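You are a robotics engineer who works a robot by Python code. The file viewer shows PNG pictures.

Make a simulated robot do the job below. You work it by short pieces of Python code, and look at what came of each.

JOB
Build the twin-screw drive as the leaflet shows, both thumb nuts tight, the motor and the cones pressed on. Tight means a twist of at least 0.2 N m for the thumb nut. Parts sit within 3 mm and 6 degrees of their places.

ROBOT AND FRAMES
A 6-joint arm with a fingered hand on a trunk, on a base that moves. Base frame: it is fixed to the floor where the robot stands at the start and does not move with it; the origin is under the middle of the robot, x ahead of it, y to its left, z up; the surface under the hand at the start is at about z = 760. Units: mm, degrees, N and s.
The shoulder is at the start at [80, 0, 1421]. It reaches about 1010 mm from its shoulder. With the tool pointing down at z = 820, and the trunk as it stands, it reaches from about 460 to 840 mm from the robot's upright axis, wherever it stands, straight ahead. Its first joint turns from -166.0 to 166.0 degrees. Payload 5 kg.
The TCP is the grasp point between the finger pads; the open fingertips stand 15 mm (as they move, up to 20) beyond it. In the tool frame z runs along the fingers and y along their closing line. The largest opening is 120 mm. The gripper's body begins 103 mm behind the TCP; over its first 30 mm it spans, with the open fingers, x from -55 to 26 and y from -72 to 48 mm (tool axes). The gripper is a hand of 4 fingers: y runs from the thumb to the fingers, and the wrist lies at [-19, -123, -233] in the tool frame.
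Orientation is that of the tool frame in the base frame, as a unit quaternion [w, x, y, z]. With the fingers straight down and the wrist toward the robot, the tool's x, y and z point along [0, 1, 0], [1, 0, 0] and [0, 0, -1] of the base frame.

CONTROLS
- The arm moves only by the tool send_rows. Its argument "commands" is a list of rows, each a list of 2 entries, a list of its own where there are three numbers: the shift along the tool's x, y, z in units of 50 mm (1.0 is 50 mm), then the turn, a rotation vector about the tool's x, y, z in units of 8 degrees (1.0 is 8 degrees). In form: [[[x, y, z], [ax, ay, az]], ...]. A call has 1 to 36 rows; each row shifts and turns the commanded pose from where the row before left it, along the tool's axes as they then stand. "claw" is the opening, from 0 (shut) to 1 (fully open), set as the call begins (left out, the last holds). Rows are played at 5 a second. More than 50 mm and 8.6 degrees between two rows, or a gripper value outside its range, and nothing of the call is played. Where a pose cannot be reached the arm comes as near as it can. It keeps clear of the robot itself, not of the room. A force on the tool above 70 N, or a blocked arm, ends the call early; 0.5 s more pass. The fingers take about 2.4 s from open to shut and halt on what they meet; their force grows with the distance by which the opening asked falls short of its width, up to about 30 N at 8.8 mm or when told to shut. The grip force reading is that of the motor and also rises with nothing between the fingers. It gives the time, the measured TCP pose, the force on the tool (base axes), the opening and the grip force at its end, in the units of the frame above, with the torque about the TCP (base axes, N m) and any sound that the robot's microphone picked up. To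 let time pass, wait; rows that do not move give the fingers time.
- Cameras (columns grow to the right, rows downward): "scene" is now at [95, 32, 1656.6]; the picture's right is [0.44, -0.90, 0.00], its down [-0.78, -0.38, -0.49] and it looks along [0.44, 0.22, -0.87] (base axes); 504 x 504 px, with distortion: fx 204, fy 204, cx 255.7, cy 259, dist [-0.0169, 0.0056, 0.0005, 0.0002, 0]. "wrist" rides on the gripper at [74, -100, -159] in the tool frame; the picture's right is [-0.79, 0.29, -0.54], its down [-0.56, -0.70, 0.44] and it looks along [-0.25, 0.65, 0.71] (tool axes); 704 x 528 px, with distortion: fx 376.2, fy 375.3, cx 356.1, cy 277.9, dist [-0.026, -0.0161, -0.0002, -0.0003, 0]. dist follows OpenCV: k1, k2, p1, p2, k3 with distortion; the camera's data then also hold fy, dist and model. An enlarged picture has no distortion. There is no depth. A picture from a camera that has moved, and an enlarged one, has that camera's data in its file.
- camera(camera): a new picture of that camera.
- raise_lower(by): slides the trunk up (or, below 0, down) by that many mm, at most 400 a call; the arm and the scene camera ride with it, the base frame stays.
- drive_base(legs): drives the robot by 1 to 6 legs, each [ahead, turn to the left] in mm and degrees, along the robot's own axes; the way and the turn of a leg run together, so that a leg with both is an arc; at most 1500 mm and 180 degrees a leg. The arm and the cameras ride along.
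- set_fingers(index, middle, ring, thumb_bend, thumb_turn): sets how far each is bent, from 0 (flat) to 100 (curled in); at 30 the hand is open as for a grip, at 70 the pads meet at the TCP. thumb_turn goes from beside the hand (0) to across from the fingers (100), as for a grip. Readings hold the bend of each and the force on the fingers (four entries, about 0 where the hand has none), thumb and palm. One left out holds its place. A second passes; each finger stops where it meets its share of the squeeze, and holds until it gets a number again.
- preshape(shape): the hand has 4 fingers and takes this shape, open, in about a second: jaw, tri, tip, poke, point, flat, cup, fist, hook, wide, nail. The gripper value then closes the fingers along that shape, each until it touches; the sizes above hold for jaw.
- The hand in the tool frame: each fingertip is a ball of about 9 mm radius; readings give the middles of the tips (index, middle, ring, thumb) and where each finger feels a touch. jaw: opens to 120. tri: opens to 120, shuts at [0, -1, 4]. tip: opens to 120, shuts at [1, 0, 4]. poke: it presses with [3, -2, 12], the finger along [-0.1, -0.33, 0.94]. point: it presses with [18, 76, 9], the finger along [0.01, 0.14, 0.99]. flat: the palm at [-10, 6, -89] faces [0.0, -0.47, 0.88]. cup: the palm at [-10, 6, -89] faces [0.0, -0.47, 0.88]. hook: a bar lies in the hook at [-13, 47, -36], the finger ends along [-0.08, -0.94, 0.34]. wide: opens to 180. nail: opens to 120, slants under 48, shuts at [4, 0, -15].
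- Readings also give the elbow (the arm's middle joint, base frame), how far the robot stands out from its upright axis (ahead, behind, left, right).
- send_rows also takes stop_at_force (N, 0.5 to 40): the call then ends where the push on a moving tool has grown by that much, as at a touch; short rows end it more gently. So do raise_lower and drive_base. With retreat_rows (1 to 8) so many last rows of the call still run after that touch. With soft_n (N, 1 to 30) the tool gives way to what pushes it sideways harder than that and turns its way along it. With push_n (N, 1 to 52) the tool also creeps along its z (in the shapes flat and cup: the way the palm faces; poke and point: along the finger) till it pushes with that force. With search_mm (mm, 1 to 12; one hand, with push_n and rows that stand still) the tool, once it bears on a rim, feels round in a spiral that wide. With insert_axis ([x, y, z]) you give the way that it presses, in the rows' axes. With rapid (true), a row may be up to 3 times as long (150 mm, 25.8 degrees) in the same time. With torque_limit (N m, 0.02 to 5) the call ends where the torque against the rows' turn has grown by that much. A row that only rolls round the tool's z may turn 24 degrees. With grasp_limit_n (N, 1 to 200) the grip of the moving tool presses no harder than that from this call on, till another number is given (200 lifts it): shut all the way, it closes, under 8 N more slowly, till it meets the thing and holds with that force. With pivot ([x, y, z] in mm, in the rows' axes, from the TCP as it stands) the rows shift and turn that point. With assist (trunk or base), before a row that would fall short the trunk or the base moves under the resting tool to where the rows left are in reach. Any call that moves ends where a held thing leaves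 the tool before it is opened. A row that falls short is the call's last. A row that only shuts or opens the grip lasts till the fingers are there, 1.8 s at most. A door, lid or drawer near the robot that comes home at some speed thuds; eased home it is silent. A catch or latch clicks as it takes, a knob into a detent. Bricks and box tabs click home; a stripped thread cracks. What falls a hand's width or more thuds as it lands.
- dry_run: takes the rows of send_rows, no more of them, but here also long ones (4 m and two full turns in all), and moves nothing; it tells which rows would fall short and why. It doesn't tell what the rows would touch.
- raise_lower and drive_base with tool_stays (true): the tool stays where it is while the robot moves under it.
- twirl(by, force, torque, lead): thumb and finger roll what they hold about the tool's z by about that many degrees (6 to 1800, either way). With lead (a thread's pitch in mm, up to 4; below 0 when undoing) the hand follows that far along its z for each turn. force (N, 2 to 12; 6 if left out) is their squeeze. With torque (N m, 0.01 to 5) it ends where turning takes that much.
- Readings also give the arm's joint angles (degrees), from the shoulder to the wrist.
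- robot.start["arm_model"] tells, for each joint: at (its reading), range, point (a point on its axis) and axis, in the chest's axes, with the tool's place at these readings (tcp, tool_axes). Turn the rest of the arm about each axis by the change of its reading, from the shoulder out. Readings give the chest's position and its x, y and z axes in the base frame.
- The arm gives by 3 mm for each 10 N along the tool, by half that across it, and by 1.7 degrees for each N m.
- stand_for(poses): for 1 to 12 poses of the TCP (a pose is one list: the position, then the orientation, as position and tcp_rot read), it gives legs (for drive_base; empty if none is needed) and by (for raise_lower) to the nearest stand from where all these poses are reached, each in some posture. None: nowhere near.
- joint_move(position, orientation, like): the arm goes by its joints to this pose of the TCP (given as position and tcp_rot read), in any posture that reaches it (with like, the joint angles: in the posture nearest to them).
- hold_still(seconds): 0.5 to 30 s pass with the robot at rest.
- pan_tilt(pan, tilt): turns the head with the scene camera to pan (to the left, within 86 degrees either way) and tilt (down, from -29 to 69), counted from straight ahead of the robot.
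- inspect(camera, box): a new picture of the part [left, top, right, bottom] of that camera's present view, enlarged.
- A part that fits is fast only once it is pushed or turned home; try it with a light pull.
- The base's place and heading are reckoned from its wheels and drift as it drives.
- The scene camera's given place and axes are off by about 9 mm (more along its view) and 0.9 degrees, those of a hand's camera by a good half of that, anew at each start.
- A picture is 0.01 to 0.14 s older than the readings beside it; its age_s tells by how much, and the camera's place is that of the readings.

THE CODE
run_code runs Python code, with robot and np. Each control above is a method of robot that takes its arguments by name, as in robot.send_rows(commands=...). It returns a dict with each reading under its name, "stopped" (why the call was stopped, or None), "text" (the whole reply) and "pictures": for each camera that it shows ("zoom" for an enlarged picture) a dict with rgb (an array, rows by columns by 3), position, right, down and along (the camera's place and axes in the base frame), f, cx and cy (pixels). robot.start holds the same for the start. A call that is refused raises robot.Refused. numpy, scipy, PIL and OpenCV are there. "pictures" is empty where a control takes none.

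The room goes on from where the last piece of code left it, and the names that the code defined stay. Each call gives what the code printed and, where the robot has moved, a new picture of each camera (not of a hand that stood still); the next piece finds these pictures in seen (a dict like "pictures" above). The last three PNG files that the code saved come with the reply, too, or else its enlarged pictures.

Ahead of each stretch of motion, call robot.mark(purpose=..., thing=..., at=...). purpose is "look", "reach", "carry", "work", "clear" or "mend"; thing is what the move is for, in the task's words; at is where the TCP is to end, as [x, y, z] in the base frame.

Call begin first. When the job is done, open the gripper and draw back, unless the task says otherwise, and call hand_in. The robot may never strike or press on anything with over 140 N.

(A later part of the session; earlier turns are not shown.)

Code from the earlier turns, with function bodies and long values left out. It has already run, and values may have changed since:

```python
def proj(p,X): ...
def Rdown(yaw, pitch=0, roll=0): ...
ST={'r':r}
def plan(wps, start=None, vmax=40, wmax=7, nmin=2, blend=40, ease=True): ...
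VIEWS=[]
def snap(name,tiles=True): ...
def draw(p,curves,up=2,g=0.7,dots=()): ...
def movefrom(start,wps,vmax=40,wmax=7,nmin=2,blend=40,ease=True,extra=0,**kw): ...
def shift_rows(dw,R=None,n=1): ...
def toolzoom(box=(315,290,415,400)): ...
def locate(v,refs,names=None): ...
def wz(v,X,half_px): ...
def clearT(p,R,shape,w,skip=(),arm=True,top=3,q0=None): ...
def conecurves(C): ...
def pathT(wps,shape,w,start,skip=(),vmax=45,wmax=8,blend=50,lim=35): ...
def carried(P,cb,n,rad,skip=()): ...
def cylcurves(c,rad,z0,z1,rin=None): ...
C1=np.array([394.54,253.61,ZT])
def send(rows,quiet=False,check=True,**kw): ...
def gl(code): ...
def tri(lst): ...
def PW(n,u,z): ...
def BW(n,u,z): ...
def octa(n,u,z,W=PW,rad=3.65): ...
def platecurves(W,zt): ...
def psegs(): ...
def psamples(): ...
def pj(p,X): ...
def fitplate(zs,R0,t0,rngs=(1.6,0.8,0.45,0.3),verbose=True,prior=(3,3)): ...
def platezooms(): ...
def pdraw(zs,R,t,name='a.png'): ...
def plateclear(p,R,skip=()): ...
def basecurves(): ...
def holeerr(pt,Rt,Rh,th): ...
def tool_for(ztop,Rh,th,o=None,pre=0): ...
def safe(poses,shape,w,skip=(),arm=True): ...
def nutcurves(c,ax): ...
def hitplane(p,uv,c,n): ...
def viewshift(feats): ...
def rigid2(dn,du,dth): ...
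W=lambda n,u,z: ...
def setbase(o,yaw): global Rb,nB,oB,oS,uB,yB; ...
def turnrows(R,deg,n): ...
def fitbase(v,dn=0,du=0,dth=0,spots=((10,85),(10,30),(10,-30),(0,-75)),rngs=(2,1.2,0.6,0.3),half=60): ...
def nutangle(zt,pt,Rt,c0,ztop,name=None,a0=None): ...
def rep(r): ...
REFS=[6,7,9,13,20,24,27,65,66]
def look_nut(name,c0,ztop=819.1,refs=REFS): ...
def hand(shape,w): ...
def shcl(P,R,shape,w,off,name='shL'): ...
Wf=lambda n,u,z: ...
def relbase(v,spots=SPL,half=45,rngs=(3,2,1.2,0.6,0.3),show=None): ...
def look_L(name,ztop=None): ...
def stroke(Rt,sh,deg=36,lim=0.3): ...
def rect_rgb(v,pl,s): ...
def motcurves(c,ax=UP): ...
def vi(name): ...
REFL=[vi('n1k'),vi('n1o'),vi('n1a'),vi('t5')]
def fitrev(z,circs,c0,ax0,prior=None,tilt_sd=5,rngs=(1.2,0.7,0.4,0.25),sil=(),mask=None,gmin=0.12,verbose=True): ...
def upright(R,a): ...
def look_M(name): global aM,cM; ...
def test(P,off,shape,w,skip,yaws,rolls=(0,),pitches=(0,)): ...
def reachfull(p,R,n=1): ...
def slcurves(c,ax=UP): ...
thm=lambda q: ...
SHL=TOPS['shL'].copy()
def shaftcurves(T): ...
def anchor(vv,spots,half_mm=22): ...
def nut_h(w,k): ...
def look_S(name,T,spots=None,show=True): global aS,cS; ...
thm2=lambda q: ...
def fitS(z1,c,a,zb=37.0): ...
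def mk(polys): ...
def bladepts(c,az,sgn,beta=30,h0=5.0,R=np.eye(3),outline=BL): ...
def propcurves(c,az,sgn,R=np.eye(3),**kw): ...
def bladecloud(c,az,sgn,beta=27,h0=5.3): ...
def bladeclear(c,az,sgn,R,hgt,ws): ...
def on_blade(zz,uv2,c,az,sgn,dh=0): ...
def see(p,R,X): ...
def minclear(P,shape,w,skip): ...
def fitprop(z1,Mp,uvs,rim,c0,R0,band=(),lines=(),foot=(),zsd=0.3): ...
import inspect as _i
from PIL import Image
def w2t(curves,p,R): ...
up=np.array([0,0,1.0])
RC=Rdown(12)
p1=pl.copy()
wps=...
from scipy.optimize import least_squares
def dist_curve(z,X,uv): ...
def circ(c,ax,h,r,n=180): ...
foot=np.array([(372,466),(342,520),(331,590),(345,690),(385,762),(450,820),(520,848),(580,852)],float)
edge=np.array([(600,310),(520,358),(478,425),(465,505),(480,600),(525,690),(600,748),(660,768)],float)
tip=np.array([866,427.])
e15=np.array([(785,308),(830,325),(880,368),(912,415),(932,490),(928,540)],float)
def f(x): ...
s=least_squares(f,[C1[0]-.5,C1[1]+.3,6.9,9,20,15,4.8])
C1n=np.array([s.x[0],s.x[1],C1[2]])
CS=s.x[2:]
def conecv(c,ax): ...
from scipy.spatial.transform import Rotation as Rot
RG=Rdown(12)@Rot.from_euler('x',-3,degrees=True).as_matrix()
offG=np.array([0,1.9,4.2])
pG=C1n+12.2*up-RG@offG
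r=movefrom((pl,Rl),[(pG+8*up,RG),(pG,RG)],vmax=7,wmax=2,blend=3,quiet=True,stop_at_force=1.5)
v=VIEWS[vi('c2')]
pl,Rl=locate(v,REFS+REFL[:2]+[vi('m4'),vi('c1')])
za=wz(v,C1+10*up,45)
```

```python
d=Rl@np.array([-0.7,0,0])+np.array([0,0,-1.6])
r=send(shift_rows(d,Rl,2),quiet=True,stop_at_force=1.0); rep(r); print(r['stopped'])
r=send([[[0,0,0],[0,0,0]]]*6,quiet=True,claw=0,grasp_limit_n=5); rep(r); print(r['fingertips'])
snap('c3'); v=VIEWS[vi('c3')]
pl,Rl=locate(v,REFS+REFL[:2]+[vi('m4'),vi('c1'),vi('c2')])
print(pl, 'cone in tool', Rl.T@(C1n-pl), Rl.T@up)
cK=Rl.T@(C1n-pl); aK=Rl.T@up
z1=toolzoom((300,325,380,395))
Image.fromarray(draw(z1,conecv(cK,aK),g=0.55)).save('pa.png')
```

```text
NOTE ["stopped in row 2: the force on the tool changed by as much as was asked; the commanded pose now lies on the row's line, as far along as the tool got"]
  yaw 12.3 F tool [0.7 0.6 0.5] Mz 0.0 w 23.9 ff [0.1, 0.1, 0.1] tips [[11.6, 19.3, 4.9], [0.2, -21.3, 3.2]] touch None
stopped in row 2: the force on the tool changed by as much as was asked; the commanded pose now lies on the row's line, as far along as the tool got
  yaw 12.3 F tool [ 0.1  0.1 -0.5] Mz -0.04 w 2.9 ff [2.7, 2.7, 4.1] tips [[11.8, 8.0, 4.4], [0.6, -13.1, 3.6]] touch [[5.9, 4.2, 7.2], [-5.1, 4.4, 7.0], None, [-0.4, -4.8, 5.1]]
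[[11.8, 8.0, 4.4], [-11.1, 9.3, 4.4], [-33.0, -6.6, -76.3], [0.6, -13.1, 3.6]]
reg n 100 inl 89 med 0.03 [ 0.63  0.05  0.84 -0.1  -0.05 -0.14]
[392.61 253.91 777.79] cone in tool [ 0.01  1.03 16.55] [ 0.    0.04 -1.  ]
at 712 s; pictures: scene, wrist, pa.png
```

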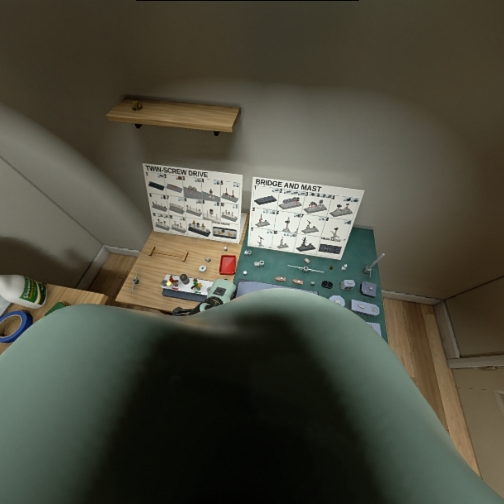

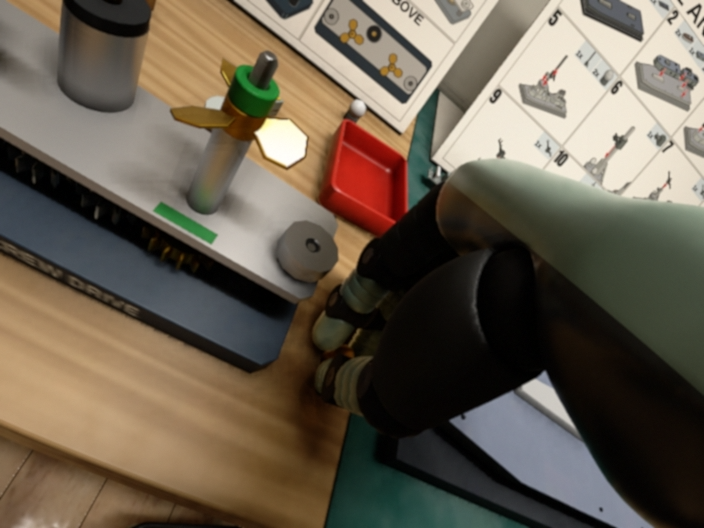

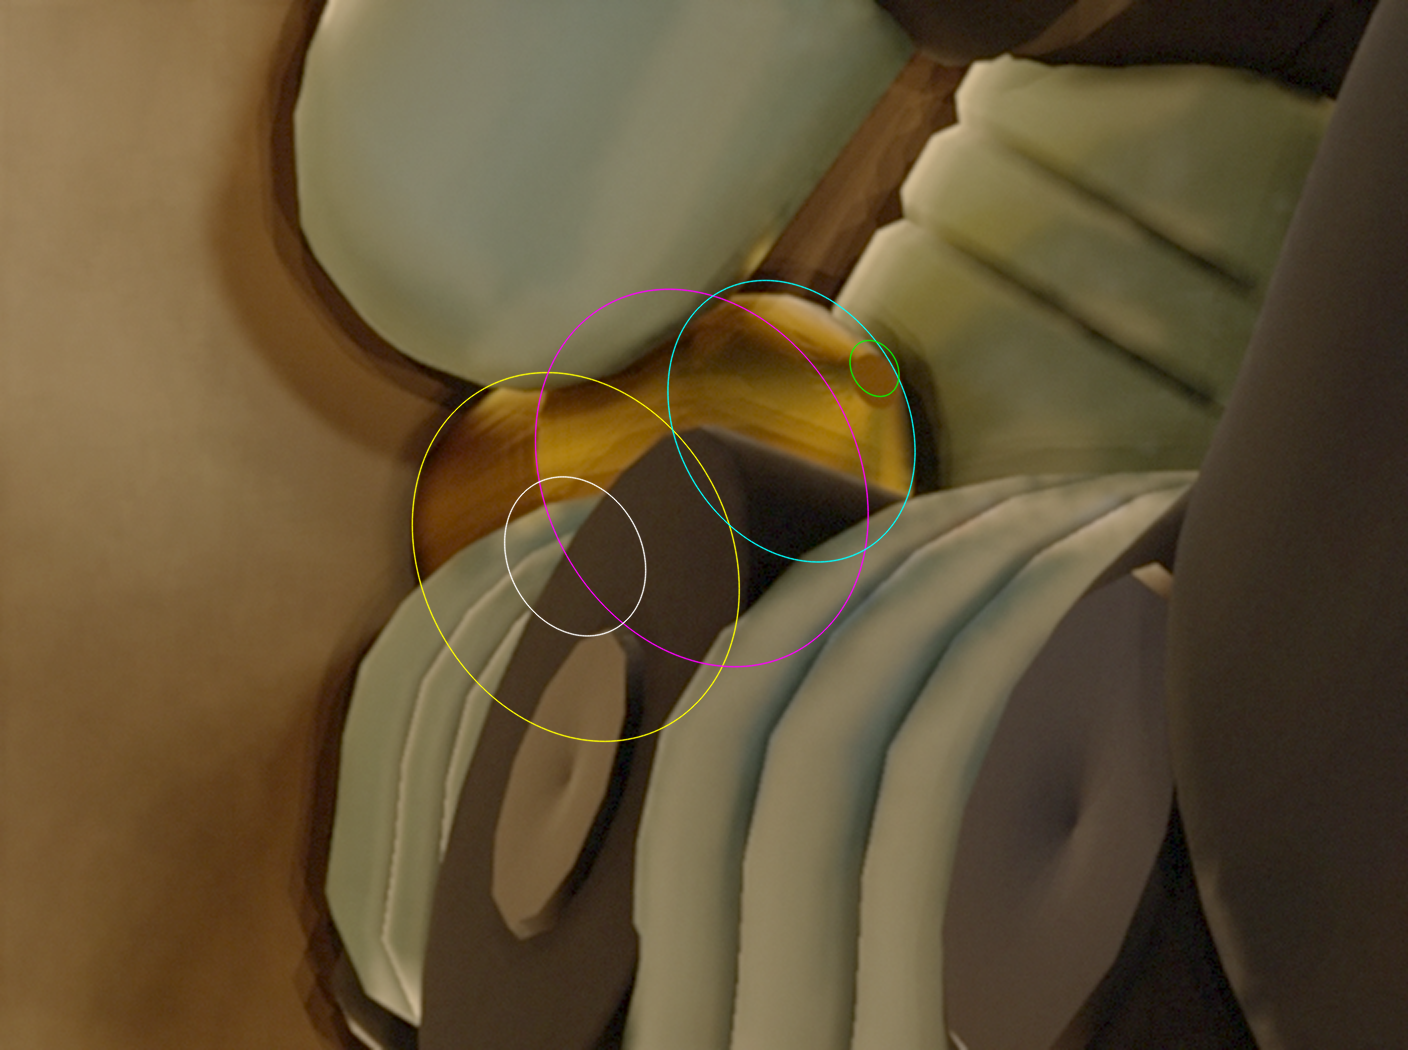

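```python
RL=upright(Rdown(48),aK)
pHL=SHL+6*up-RL@cK
robot.mark(purpose='carry',thing='first cone',at=[float(x) for x in pHL-15*up])
r=send(shift_rows(np.array([0,0,3.]),Rl,1)+shift_rows(np.array([0,0,21.]),Rl,3),quiet=True); rep(r); print(r['stopped'])
snap('c4'); v=VIEWS[vi('c4')]
pl,Rl=locate(v,REFS+REFL[:2]+[vi('m4'),vi('c1'),vi('c2')])
print(pl)
z1=toolzoom((300,325,380,395))
Image.fromarray(draw(z1,conecv(cK,aK),g=0.55)).save('pa.png')
```

```text
yaw 12.3 F tool [ 0.6 -0.4  0.1] Mz -0.01 w 2.9 ff [2.5, 2.5, 4.0] tips [[11.8, 8.0, 4.4], [0.6, -13.1, 3.6]] touch [[6.4, 4.3, 6.4], [-6.4, 5.0, 8.6], None, [-0.3, -4.5, 5.4]]
None
reg n 126 inl 121 med 0.03 [-0.91 -0.34  1.59 -0.   -0.08  0.06]
[391.98 254.15 801.7 ]
at 713 s; pictures: scene, wrist, pa.png
```

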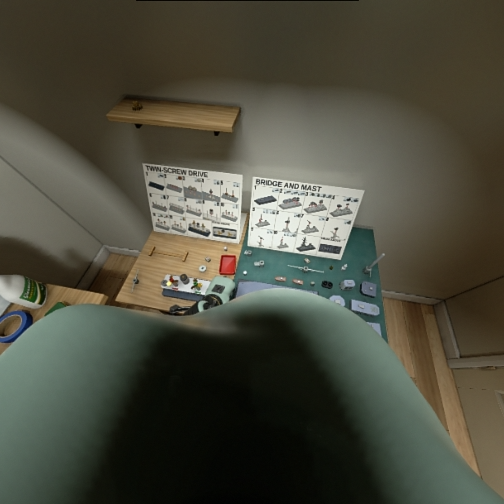

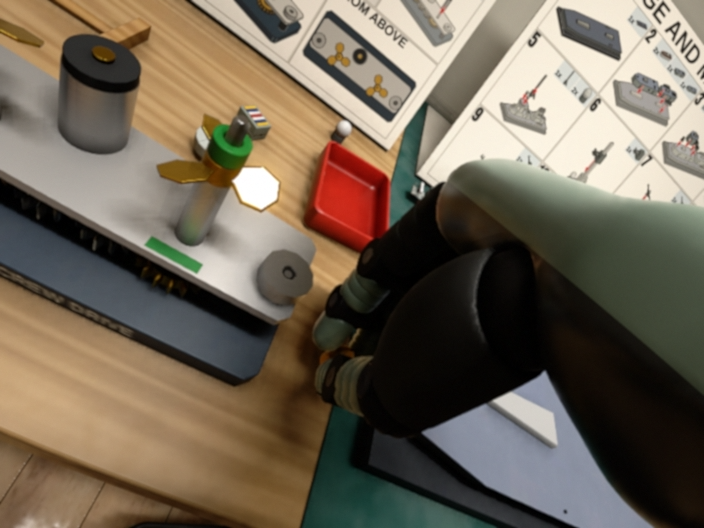

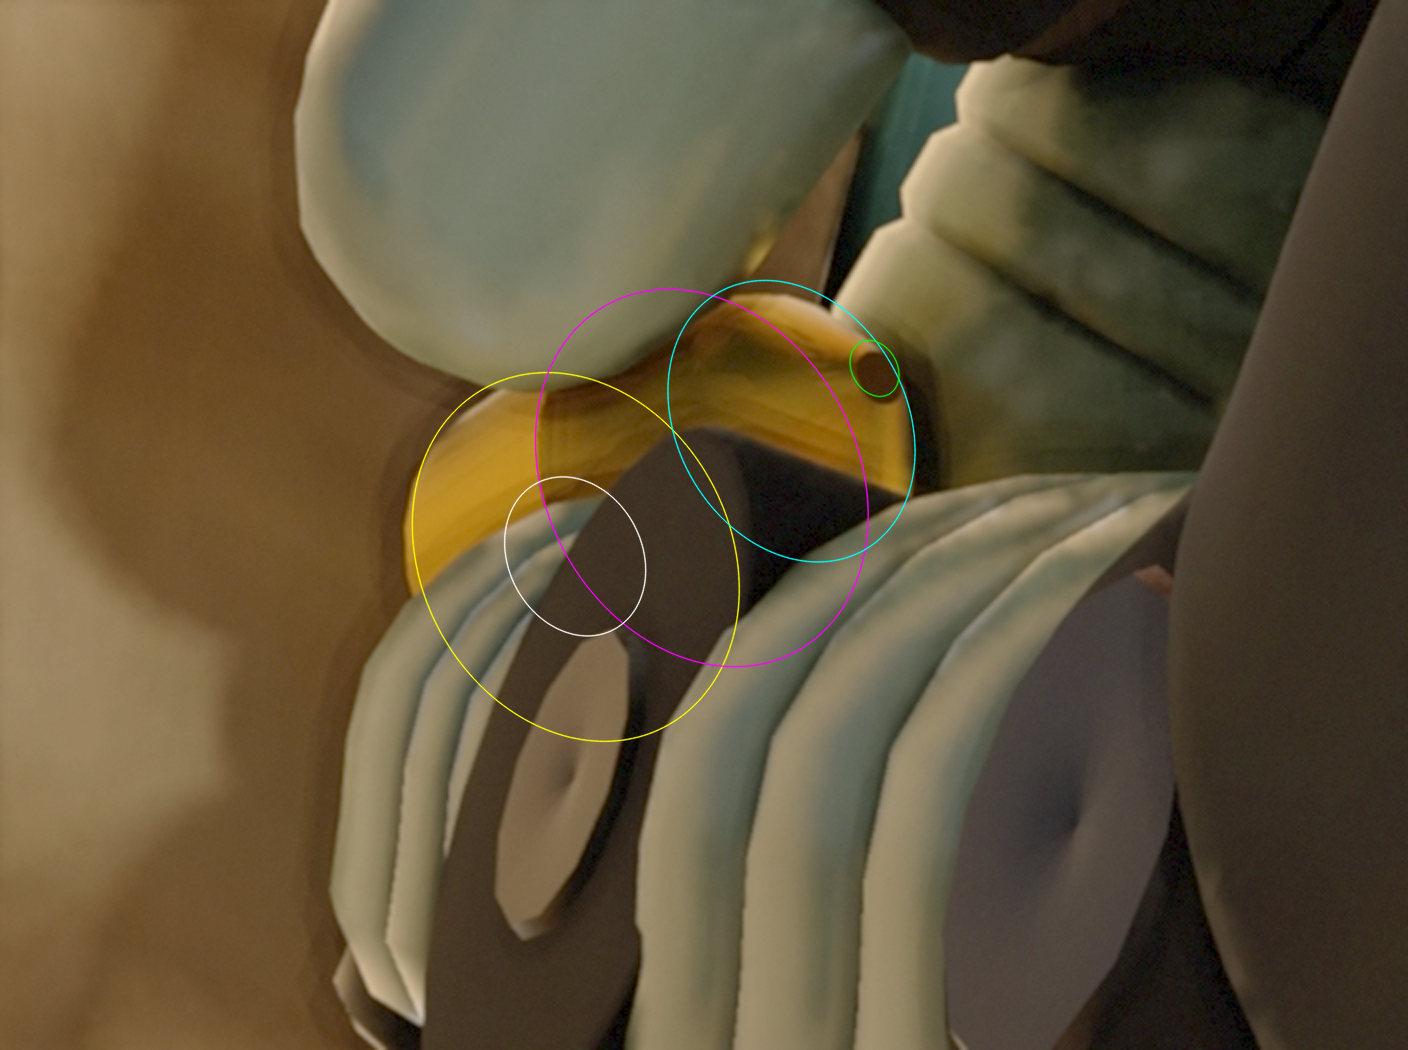

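```python
def fitcone(z,tip,foot,edge,e15,c0,a0,zsd=0.3,tsd=4):
    foot=np.array(foot,float); edge=np.array(edge,float); e15=np.array(e15,float)
    def ax(x): return Rot.from_rotvec(np.radians([x[3],x[4],0])).as_matrix()@a0
    def f(x):
        c=c0+x[:3]; a=ax(x); o=[]
        if len(foot): o+=list(dist_curve(z,circ(c,a,0.0,7.0),foot)/2)
        if len(edge): o+=list(dist_curve(z,circ(c,a,CS[1],CS[0]),edge)/3)
        if len(e15): o+=list(dist_curve(z,circ(c,a,CS[3],CS[4]),e15)/2)
        if tip is not None: o+=list((proj(z,(c+CS[2]*a)[None])[0]*2-np.array(tip))/1.5)
        return np.r_[o,x[2]/zsd,x[3]/tsd,x[4]/tsd,x[0]/2,x[1]/2]
    s=least_squares(f,np.zeros(5)); sd=np.sqrt(np.diag(np.linalg.inv(s.jac.T@s.jac)))
    print('cone',np.round(c0+s.x[:3],2),'drot',np.round(s.x[3:],1),'rms',np.round(np.sqrt(np.mean(s.fun**2)),2),'sd',np.round(sd,2))
    return c0+s.x[:3],ax(s.x)
cK1,aK1=fitcone(z1,(877,378),[(502,390),(450,425),(415,480),(404,535),(412,595)],[(546,395),(540,440),(541,475)],[(745,294),(790,296),(835,317),(910,440),(910,490)],cK,aK)
RL=upright(Rdown(48),aK1)
pHL=SHL+7*up-RL@cK1
print(pHL,RL)
wps=[(np.array([410,252,850.]),Rdown(16)@Rot.from_euler('x',-3,degrees=True).as_matrix()),(np.array([436,305,893.]),upright(Rdown(30),aK1)),(np.array([395,405,904.]),upright(Rdown(44),aK1)),(pHL,RL)]
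P=pathT(wps,'tri',5,(pl,Rl),skip=('cone1',),vmax=35,blend=30)
P=plan(wps,start=(pl,Rl),vmax=35,wmax=8,blend=30)
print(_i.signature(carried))
print(carried(P,cK1,aK1,7))
```

```text
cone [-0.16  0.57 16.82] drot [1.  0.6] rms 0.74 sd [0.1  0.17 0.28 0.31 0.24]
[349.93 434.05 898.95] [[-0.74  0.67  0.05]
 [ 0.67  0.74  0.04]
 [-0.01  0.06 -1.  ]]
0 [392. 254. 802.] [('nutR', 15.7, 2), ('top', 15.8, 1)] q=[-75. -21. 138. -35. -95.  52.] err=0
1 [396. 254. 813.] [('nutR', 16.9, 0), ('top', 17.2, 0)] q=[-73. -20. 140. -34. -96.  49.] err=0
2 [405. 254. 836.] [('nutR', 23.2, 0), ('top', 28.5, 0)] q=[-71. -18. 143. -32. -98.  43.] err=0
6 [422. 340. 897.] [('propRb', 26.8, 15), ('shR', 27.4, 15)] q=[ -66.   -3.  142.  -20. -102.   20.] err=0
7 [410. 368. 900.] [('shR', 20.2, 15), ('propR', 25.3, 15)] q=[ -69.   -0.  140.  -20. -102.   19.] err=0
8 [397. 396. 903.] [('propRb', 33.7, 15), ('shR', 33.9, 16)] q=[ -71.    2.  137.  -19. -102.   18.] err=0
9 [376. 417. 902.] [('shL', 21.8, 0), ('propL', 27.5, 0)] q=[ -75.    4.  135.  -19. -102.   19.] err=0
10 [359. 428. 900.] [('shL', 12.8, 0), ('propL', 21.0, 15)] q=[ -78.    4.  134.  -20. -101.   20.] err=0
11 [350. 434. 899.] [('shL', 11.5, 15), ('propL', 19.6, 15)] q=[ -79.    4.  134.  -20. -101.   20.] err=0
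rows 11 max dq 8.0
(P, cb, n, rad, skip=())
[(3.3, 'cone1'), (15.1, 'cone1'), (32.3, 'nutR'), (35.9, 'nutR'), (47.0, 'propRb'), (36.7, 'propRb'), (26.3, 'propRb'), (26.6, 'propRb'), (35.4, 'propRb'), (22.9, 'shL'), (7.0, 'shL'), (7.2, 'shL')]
at 713 s; pictures: none, as the robot has not moved
```

```python
wps[-1]=(pHL+1.0*up,RL); wps[2]=(wps[2][0]+2*up,wps[2][1])
r=movefrom((pl,Rl),wps,vmax=35,wmax=8,blend=30,quiet=True); rep(r); print(r['stopped'])
snap('c5'); v=VIEWS[vi('c5')]
pl,Rl=locate(v,REFS+REFL+[vi('m4'),vi('g2')])
print('cone bottom',pl+Rl@cK1,'axis',Rl@aK1, SHL)
z1=toolzoom((280,320,380,400))
cv=conecv(cK1,aK1)+w2t(shaftcurves(SHL)+cylcurves(SHL[:2],7.1,848,865.5),pl,Rl)
Image.fromarray(draw(z1,cv,g=0.55)).save('pa.png')
```

```text
yaw 47.7 F tool [-0.2  0.5  0.3] Mz -0.01 w 2.9 ff [2.5, 3.1, 4.1] tips [[11.5, 8.0, 5.3], [0.6, -13.1, 3.6]] touch [[5.8, 4.2, 7.4], [-5.6, 4.5, 7.1], None, [0.5, -6.0, 6.4]]
None
reg n 337 inl 329 med 0.03 [ 0.36 -1.72 -0.92  0.05  0.04 -0.1 ]
cone bottom [352.19 434.08 880.4 ] axis [-0.01  0.    1.  ] [351.23 435.01 875.2 ]
at 716 s; pictures: scene, wrist, pa.png
```

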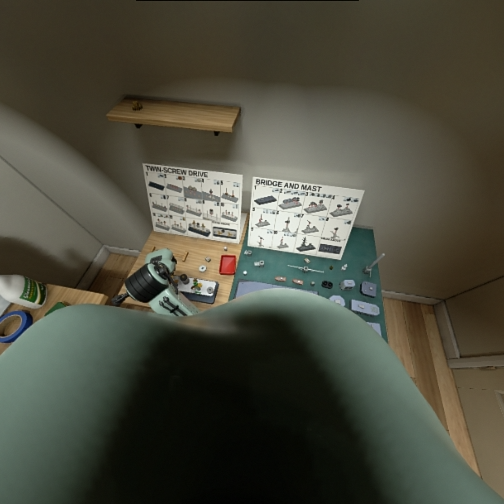

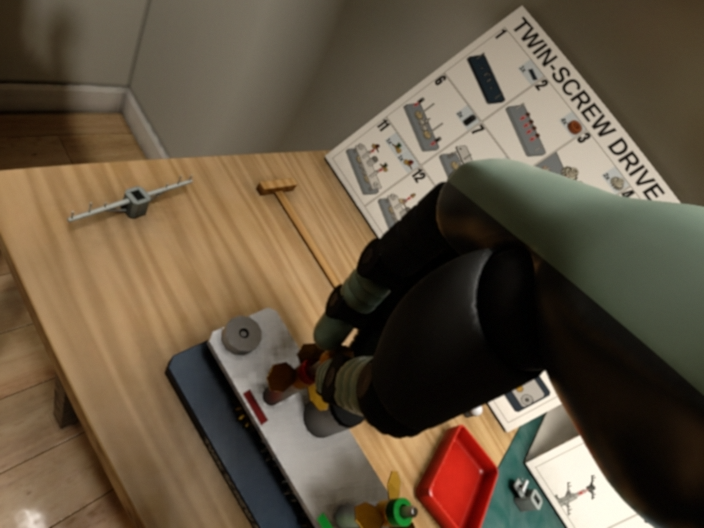

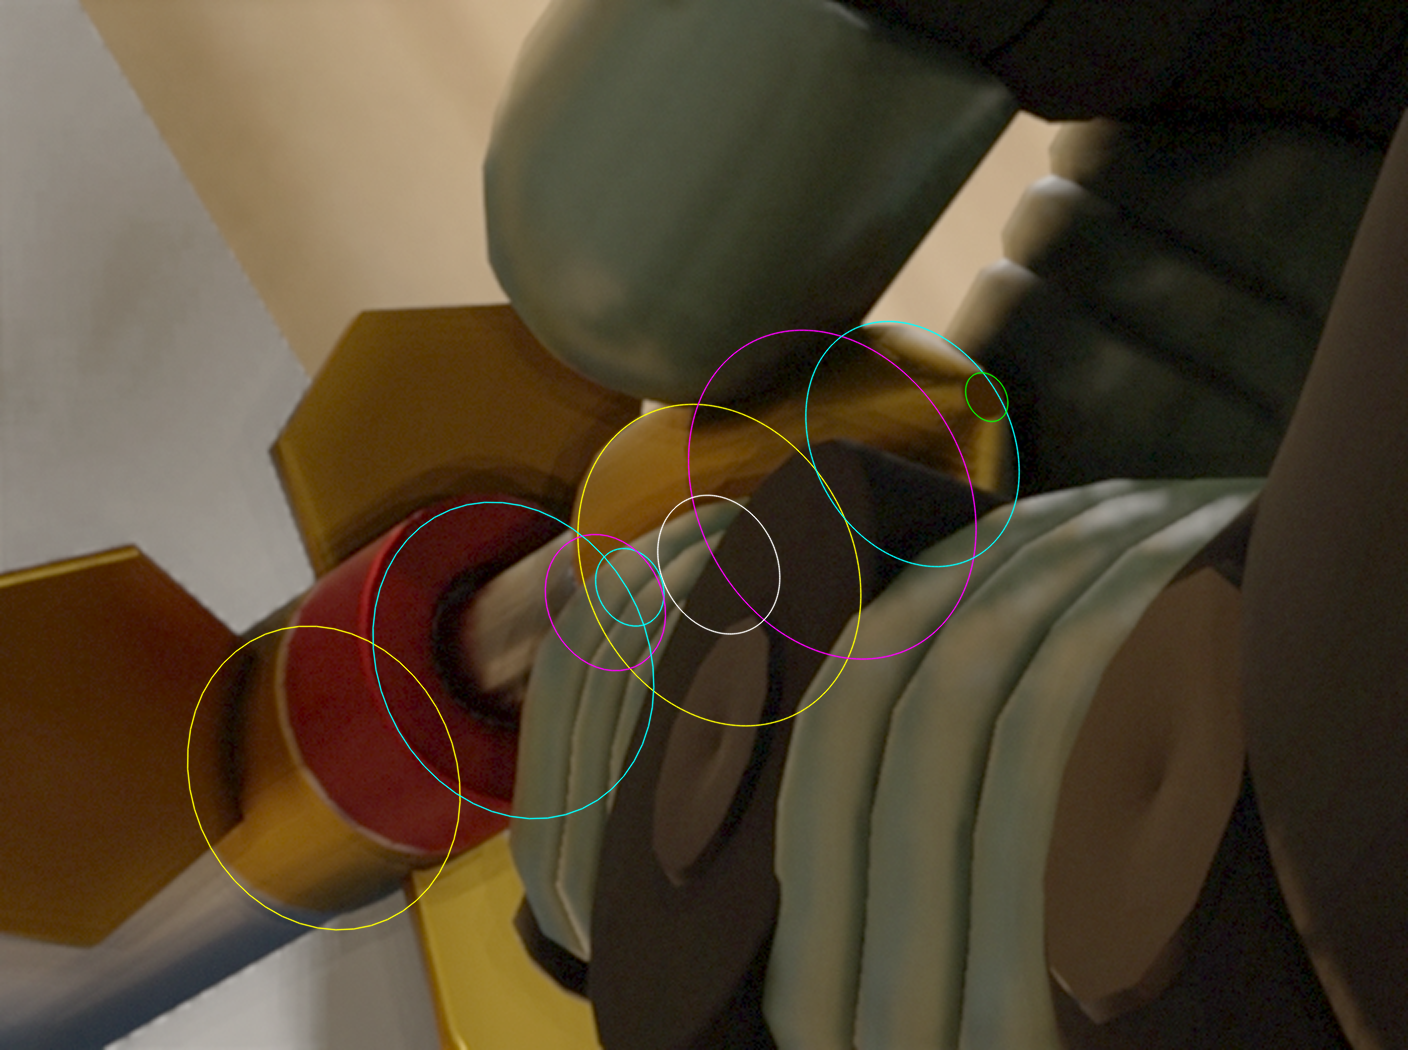

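```python
z2=toolzoom((296,335,366,388))
cv=conecv(cK1,aK1)+w2t(shaftcurves(SHL)+cylcurves(SHL[:2],7.1,848,865.5),pl,Rl)
Image.fromarray(draw(z2,[],g=0.45)).save('pa.png')
Image.fromarray(draw(z2,cv,g=0.45)).save('pb.png')
```

```text
at 716 s; pictures: pa.png, pb.png
```

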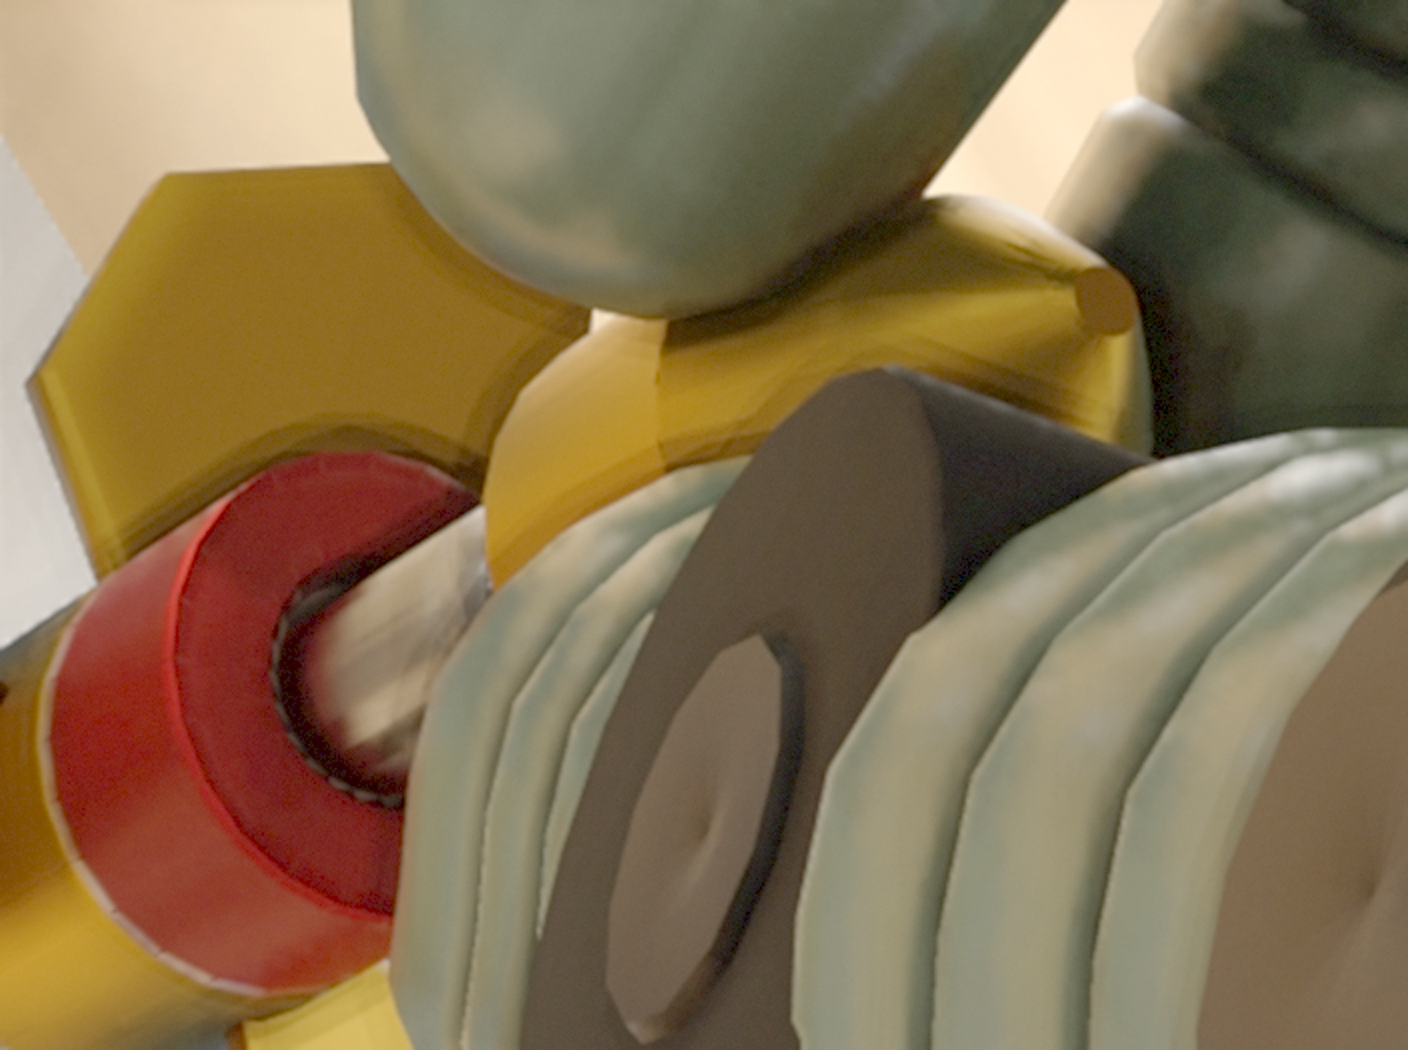

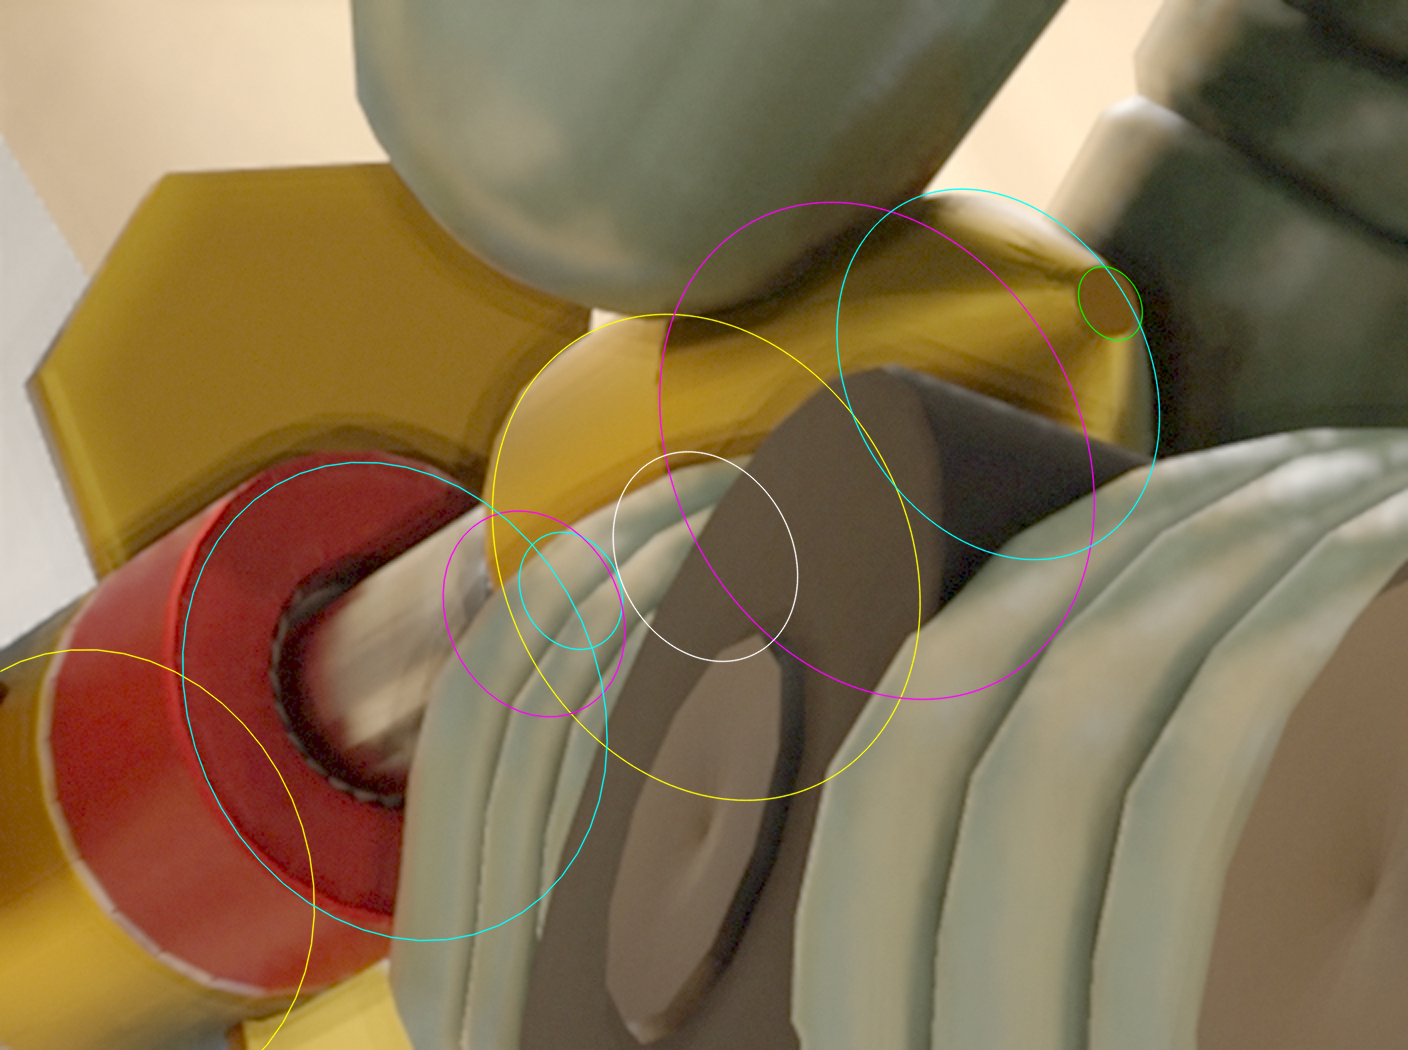

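```python
p0r=np.array(ST['r']['position'])
rows=shift_rows(np.array([-1.25,1.3,-2.5]),Rl,2)+shift_rows(np.array([0,0,-13.0]),Rl,10)
r=send(rows,quiet=True,stop_at_force=2.5); rep(r); print(r['stopped'], np.array(r['position'])-p0r, r['text'][-300:] if 'heard' in r['text'] else '')
snap('c6'); v=VIEWS[vi('c6')]
pl,Rl=locate(v,REFS+REFL+[vi('m4'),vi('c5')])
print('cone bottom',pl+Rl@cK1,'axis',Rl@aK1, SHL)
z2=toolzoom((296,335,366,388))
cv=conecv(cK1,aK1)+w2t(shaftcurves(SHL)+cylcurves(SHL[:2],7.1,848,865.5),pl,Rl)
Image.fromarray(draw(z2,cv,g=0.45)).save('pb.png')
```

```text
yaw 47.7 F tool [ 0.4 -0.1 -0. ] Mz -0.01 w 3.3 ff [3.2, 2.9, 4.1] tips [[11.5, 8.0, 5.3], [0.7, -12.6, 2.7]] touch [[6.4, 4.2, 7.5], [-6.1, 3.9, 7.5], None, [0.5, -6.7, 5.4]]
None [  1.    1.8 -14.2] 
reg n 413 inl 399 med 0.02 [-0.69 -1.32 -1.04  0.16  0.03 -0.06]
cone bottom [351.43 435.3  865.4 ] axis [-0.01  0.    1.  ] [351.23 435.01 875.2 ]
at 719 s; pictures: scene, wrist, pb.png
```

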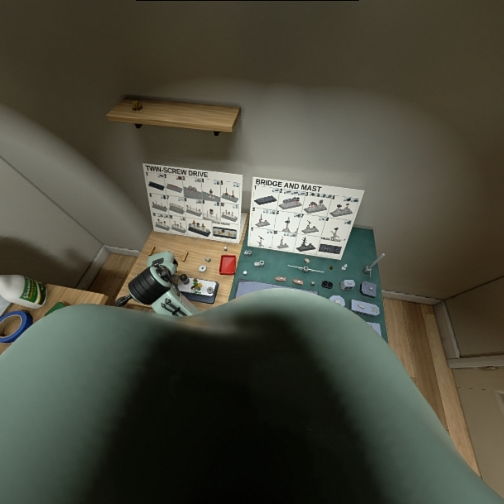

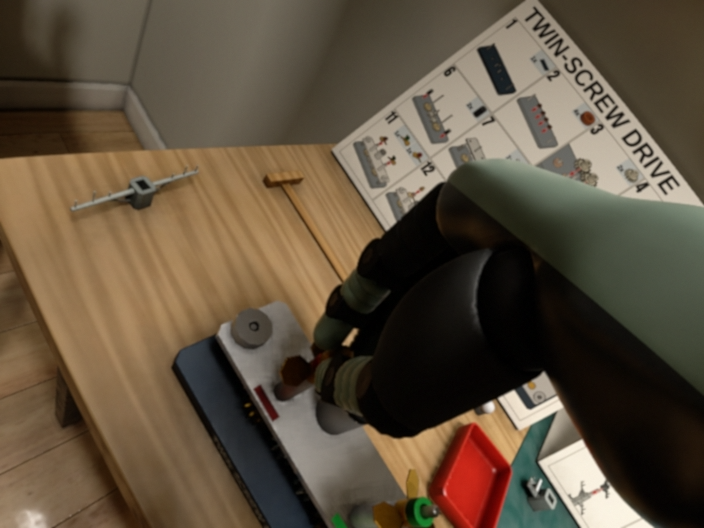

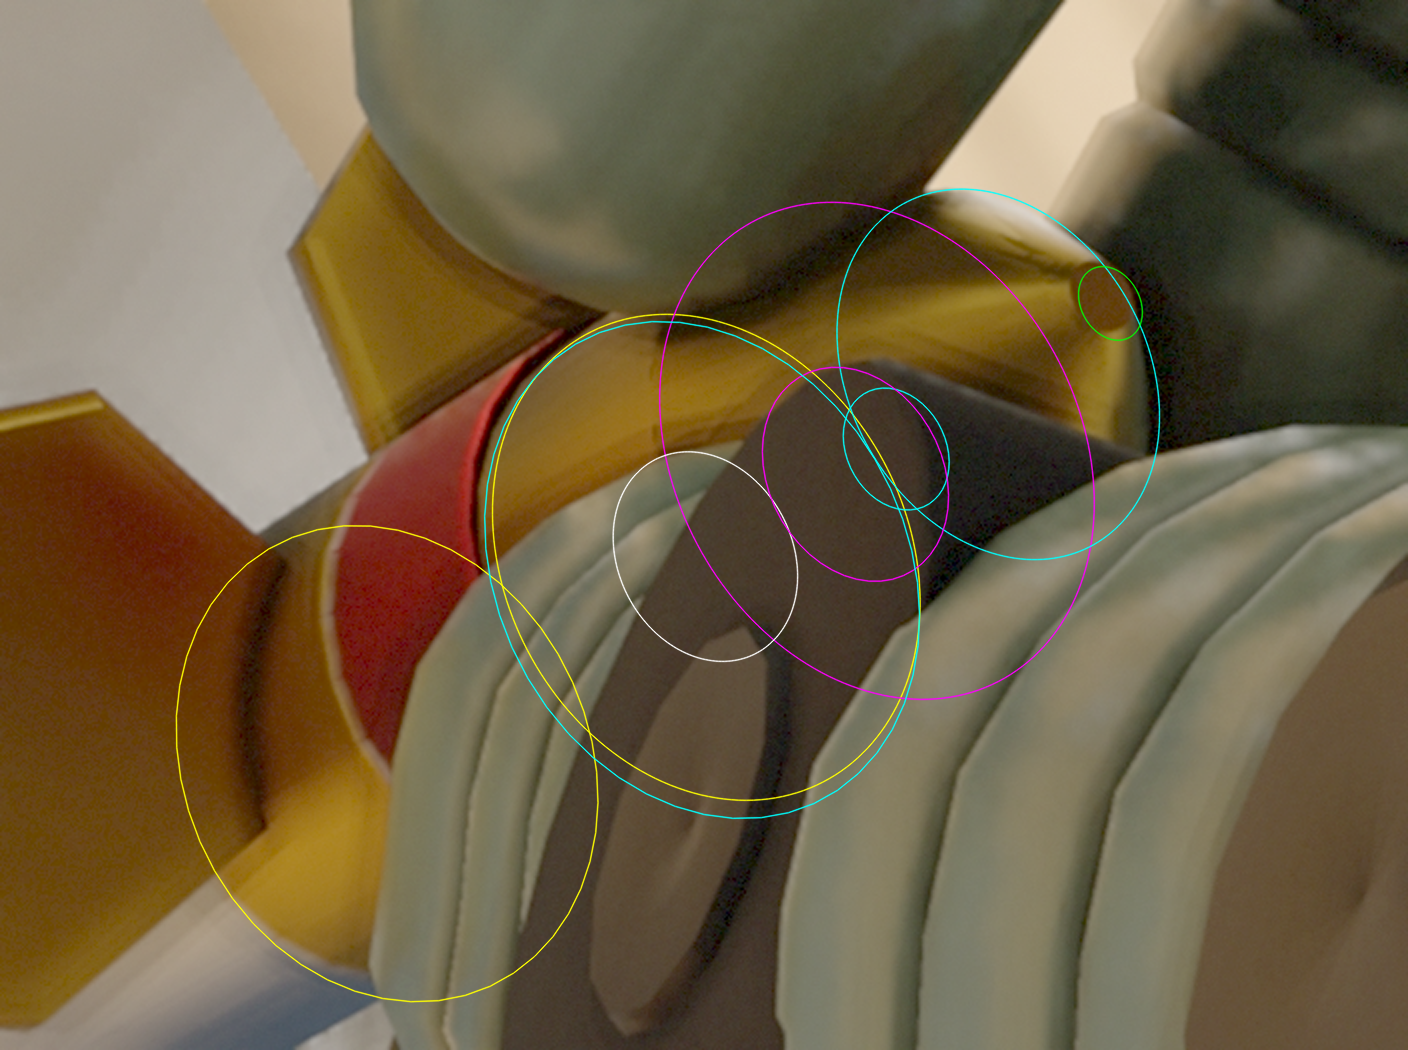

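```python
robot.mark(purpose='work',thing='first cone',at=[float(x) for x in pl-1*up])
p0r=np.array(ST['r']['position'])
rows=[[[0,0,0],[0,0,0]]]*3+shift_rows(np.array([-0.2,0,-8.0]),Rl,10)
r=send(rows,quiet=True,claw=0,grasp_limit_n=16,stop_at_force=15); rep(r); print(r['stopped'], np.array(r['position'])-p0r); print(r['text'])
```

```text
NOTE ['heard: snap', "stopped in row 12: the force on the tool changed by as much as was asked; the commanded pose now lies on the row's line, as far along as the tool got"]
  yaw 47.7 F tool [-0.8  0.7 -3.1] Mz 0.02 w 0.7 ff [6.5, 12.4, 11.1] tips [[11.5, 6.0, 5.0], [0.4, -9.5, 1.8]] touch [[5.9, 5.3, 6.7], [-7.1, 5.2, 12.6], None, [0.5, -1.2, 6.1]]
stopped in row 12: the force on the tool changed by as much as was asked; the commanded pose now lies on the row's line, as far along as the tool got [-1.8  0.4  0.9]
time: 721.6
position: [349.0, 436.3, 884.0]
tcp_rot: [0.019, 0.361, 0.932, 0.029]
ft_force: [0.9, -0.1, 3.2]
moment: [0.01, -0.02, 0.02]
grip_width: 0.7
finger_force: 16.4
shape: tri
bend: [70.0, 70.0, 100.0, 69.0, 100.0]
finger forces: [6.5, 12.4, 0.0, 0.0, 11.1, 0.0]
fingertips: [[11.5, 6.0, 5.0], [-11.5, 8.6, 4.5], [-32.8, -4.9, -77.3], [0.4, -9.5, 1.8]]
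touch: [[5.9, 5.3, 6.7], [-7.1, 5.2, 12.6], -, [0.5, -1.2, 6.1]]
joint angles: [-79.5, 2.8, 0.0, 132.0, -21.1, -98.3, 21.7]
elbow: [219.8, 58.9, 896.6]
joints allow a turn about the tool's z of: [40.0, -90.0]
trunk travel left (down, up): [-580.0, 260.0]
robot x, y, heading: [132.3, 2.4, -0.0]
stands out: [296.0, 296.0, 482.0, 338.0]
chest position: [128.3, 1.6, 1300.8]
chest axes: [[1.0, 0.0013, 0.0002], [-0.0013, 1.0, 0.0004], [-0.0002, -0.0004, 1.0]]
head pan, tilt: [26.2, 60.6]
heard: snap
stopped in row 12: the force on the tool changed by as much as was asked; the commanded pose now lies on the row's line, as far along as the tool got
at 722 s; pictures: scene, wrist
```

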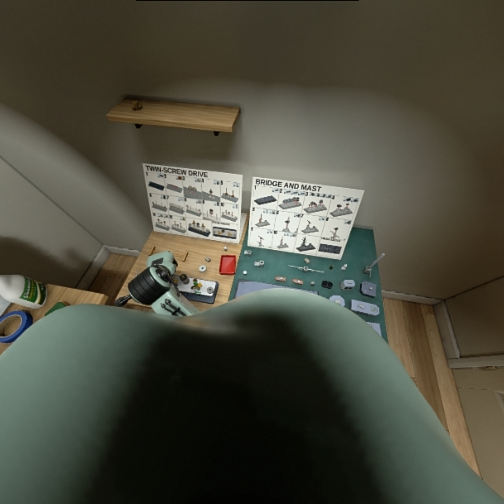

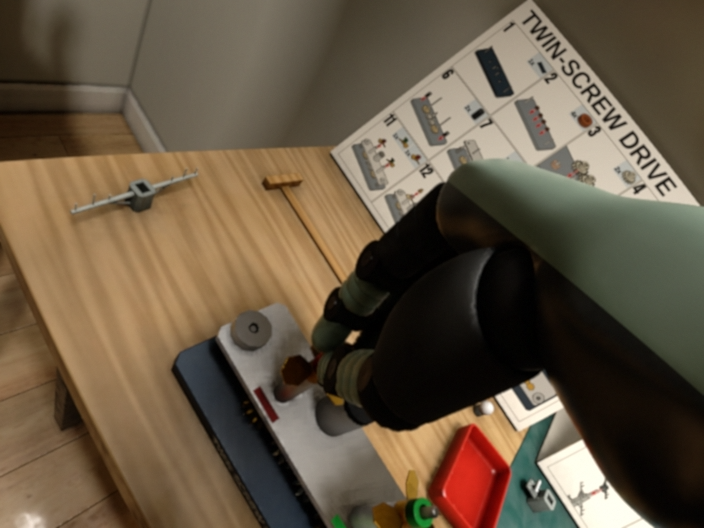

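```python
snap('c7'); v=VIEWS[vi('c7')]
pl,Rl=locate(v,REFS+REFL+[vi('m4'),vi('c5'),vi('c6')]); pa_=pl.copy()
za=wz(v,np.r_[SHL[:2],865],36)
r=send(shift_rows(np.array([0,0,3.6]),Rl,6)+[[[0,0,0],[0,0,0]]]*2,quiet=True,stop_at_force=6.5); rep(r); print(r['stopped'], r['ft_force'])
snap('c8'); v=VIEWS[vi('c8')]
pl,Rl=locate(v,REFS+REFL+[vi('m4'),vi('c5'),vi('c6')]); print(pa_,pl,pl-pa_)
zb=wz(v,np.r_[SHL[:2],865],36)
Image.fromarray(draw(za,conecv(np.r_[SHL[:2],865.3],up)[:4],g=0.45)).save('pa.png')
Image.fromarray(draw(zb,conecv(np.r_[SHL[:2],865.3],up)[:4],g=0.45)).save('pb.png')
```

```text
reg n 492 inl 484 med 0.02 [ 0.13 -2.23 -0.89  0.13  0.17  0.04]
  yaw 47.6 F tool [-0.7  0.3  1.3] Mz 0.01 w 0.1 ff [9.1, 12.5, 9.6] tips [[11.5, 6.0, 5.0], [0.6, -7.5, 1.3]] touch [[6.0, 5.5, 6.7], [-6.4, 6.2, 12.9], None, [-0.5, -2.5, 5.0]]
None [0.3, 0.3, -0.1]
reg n 507 inl 494 med 0.02 [-0.57 -1.79 -0.85  0.19  0.12  0.03]
[349.61 434.61 883.72] [349.94 433.99 885.06] [ 0.33 -0.62  1.34]
at 724 s; pictures: scene, wrist, pa.png, pb.png
```

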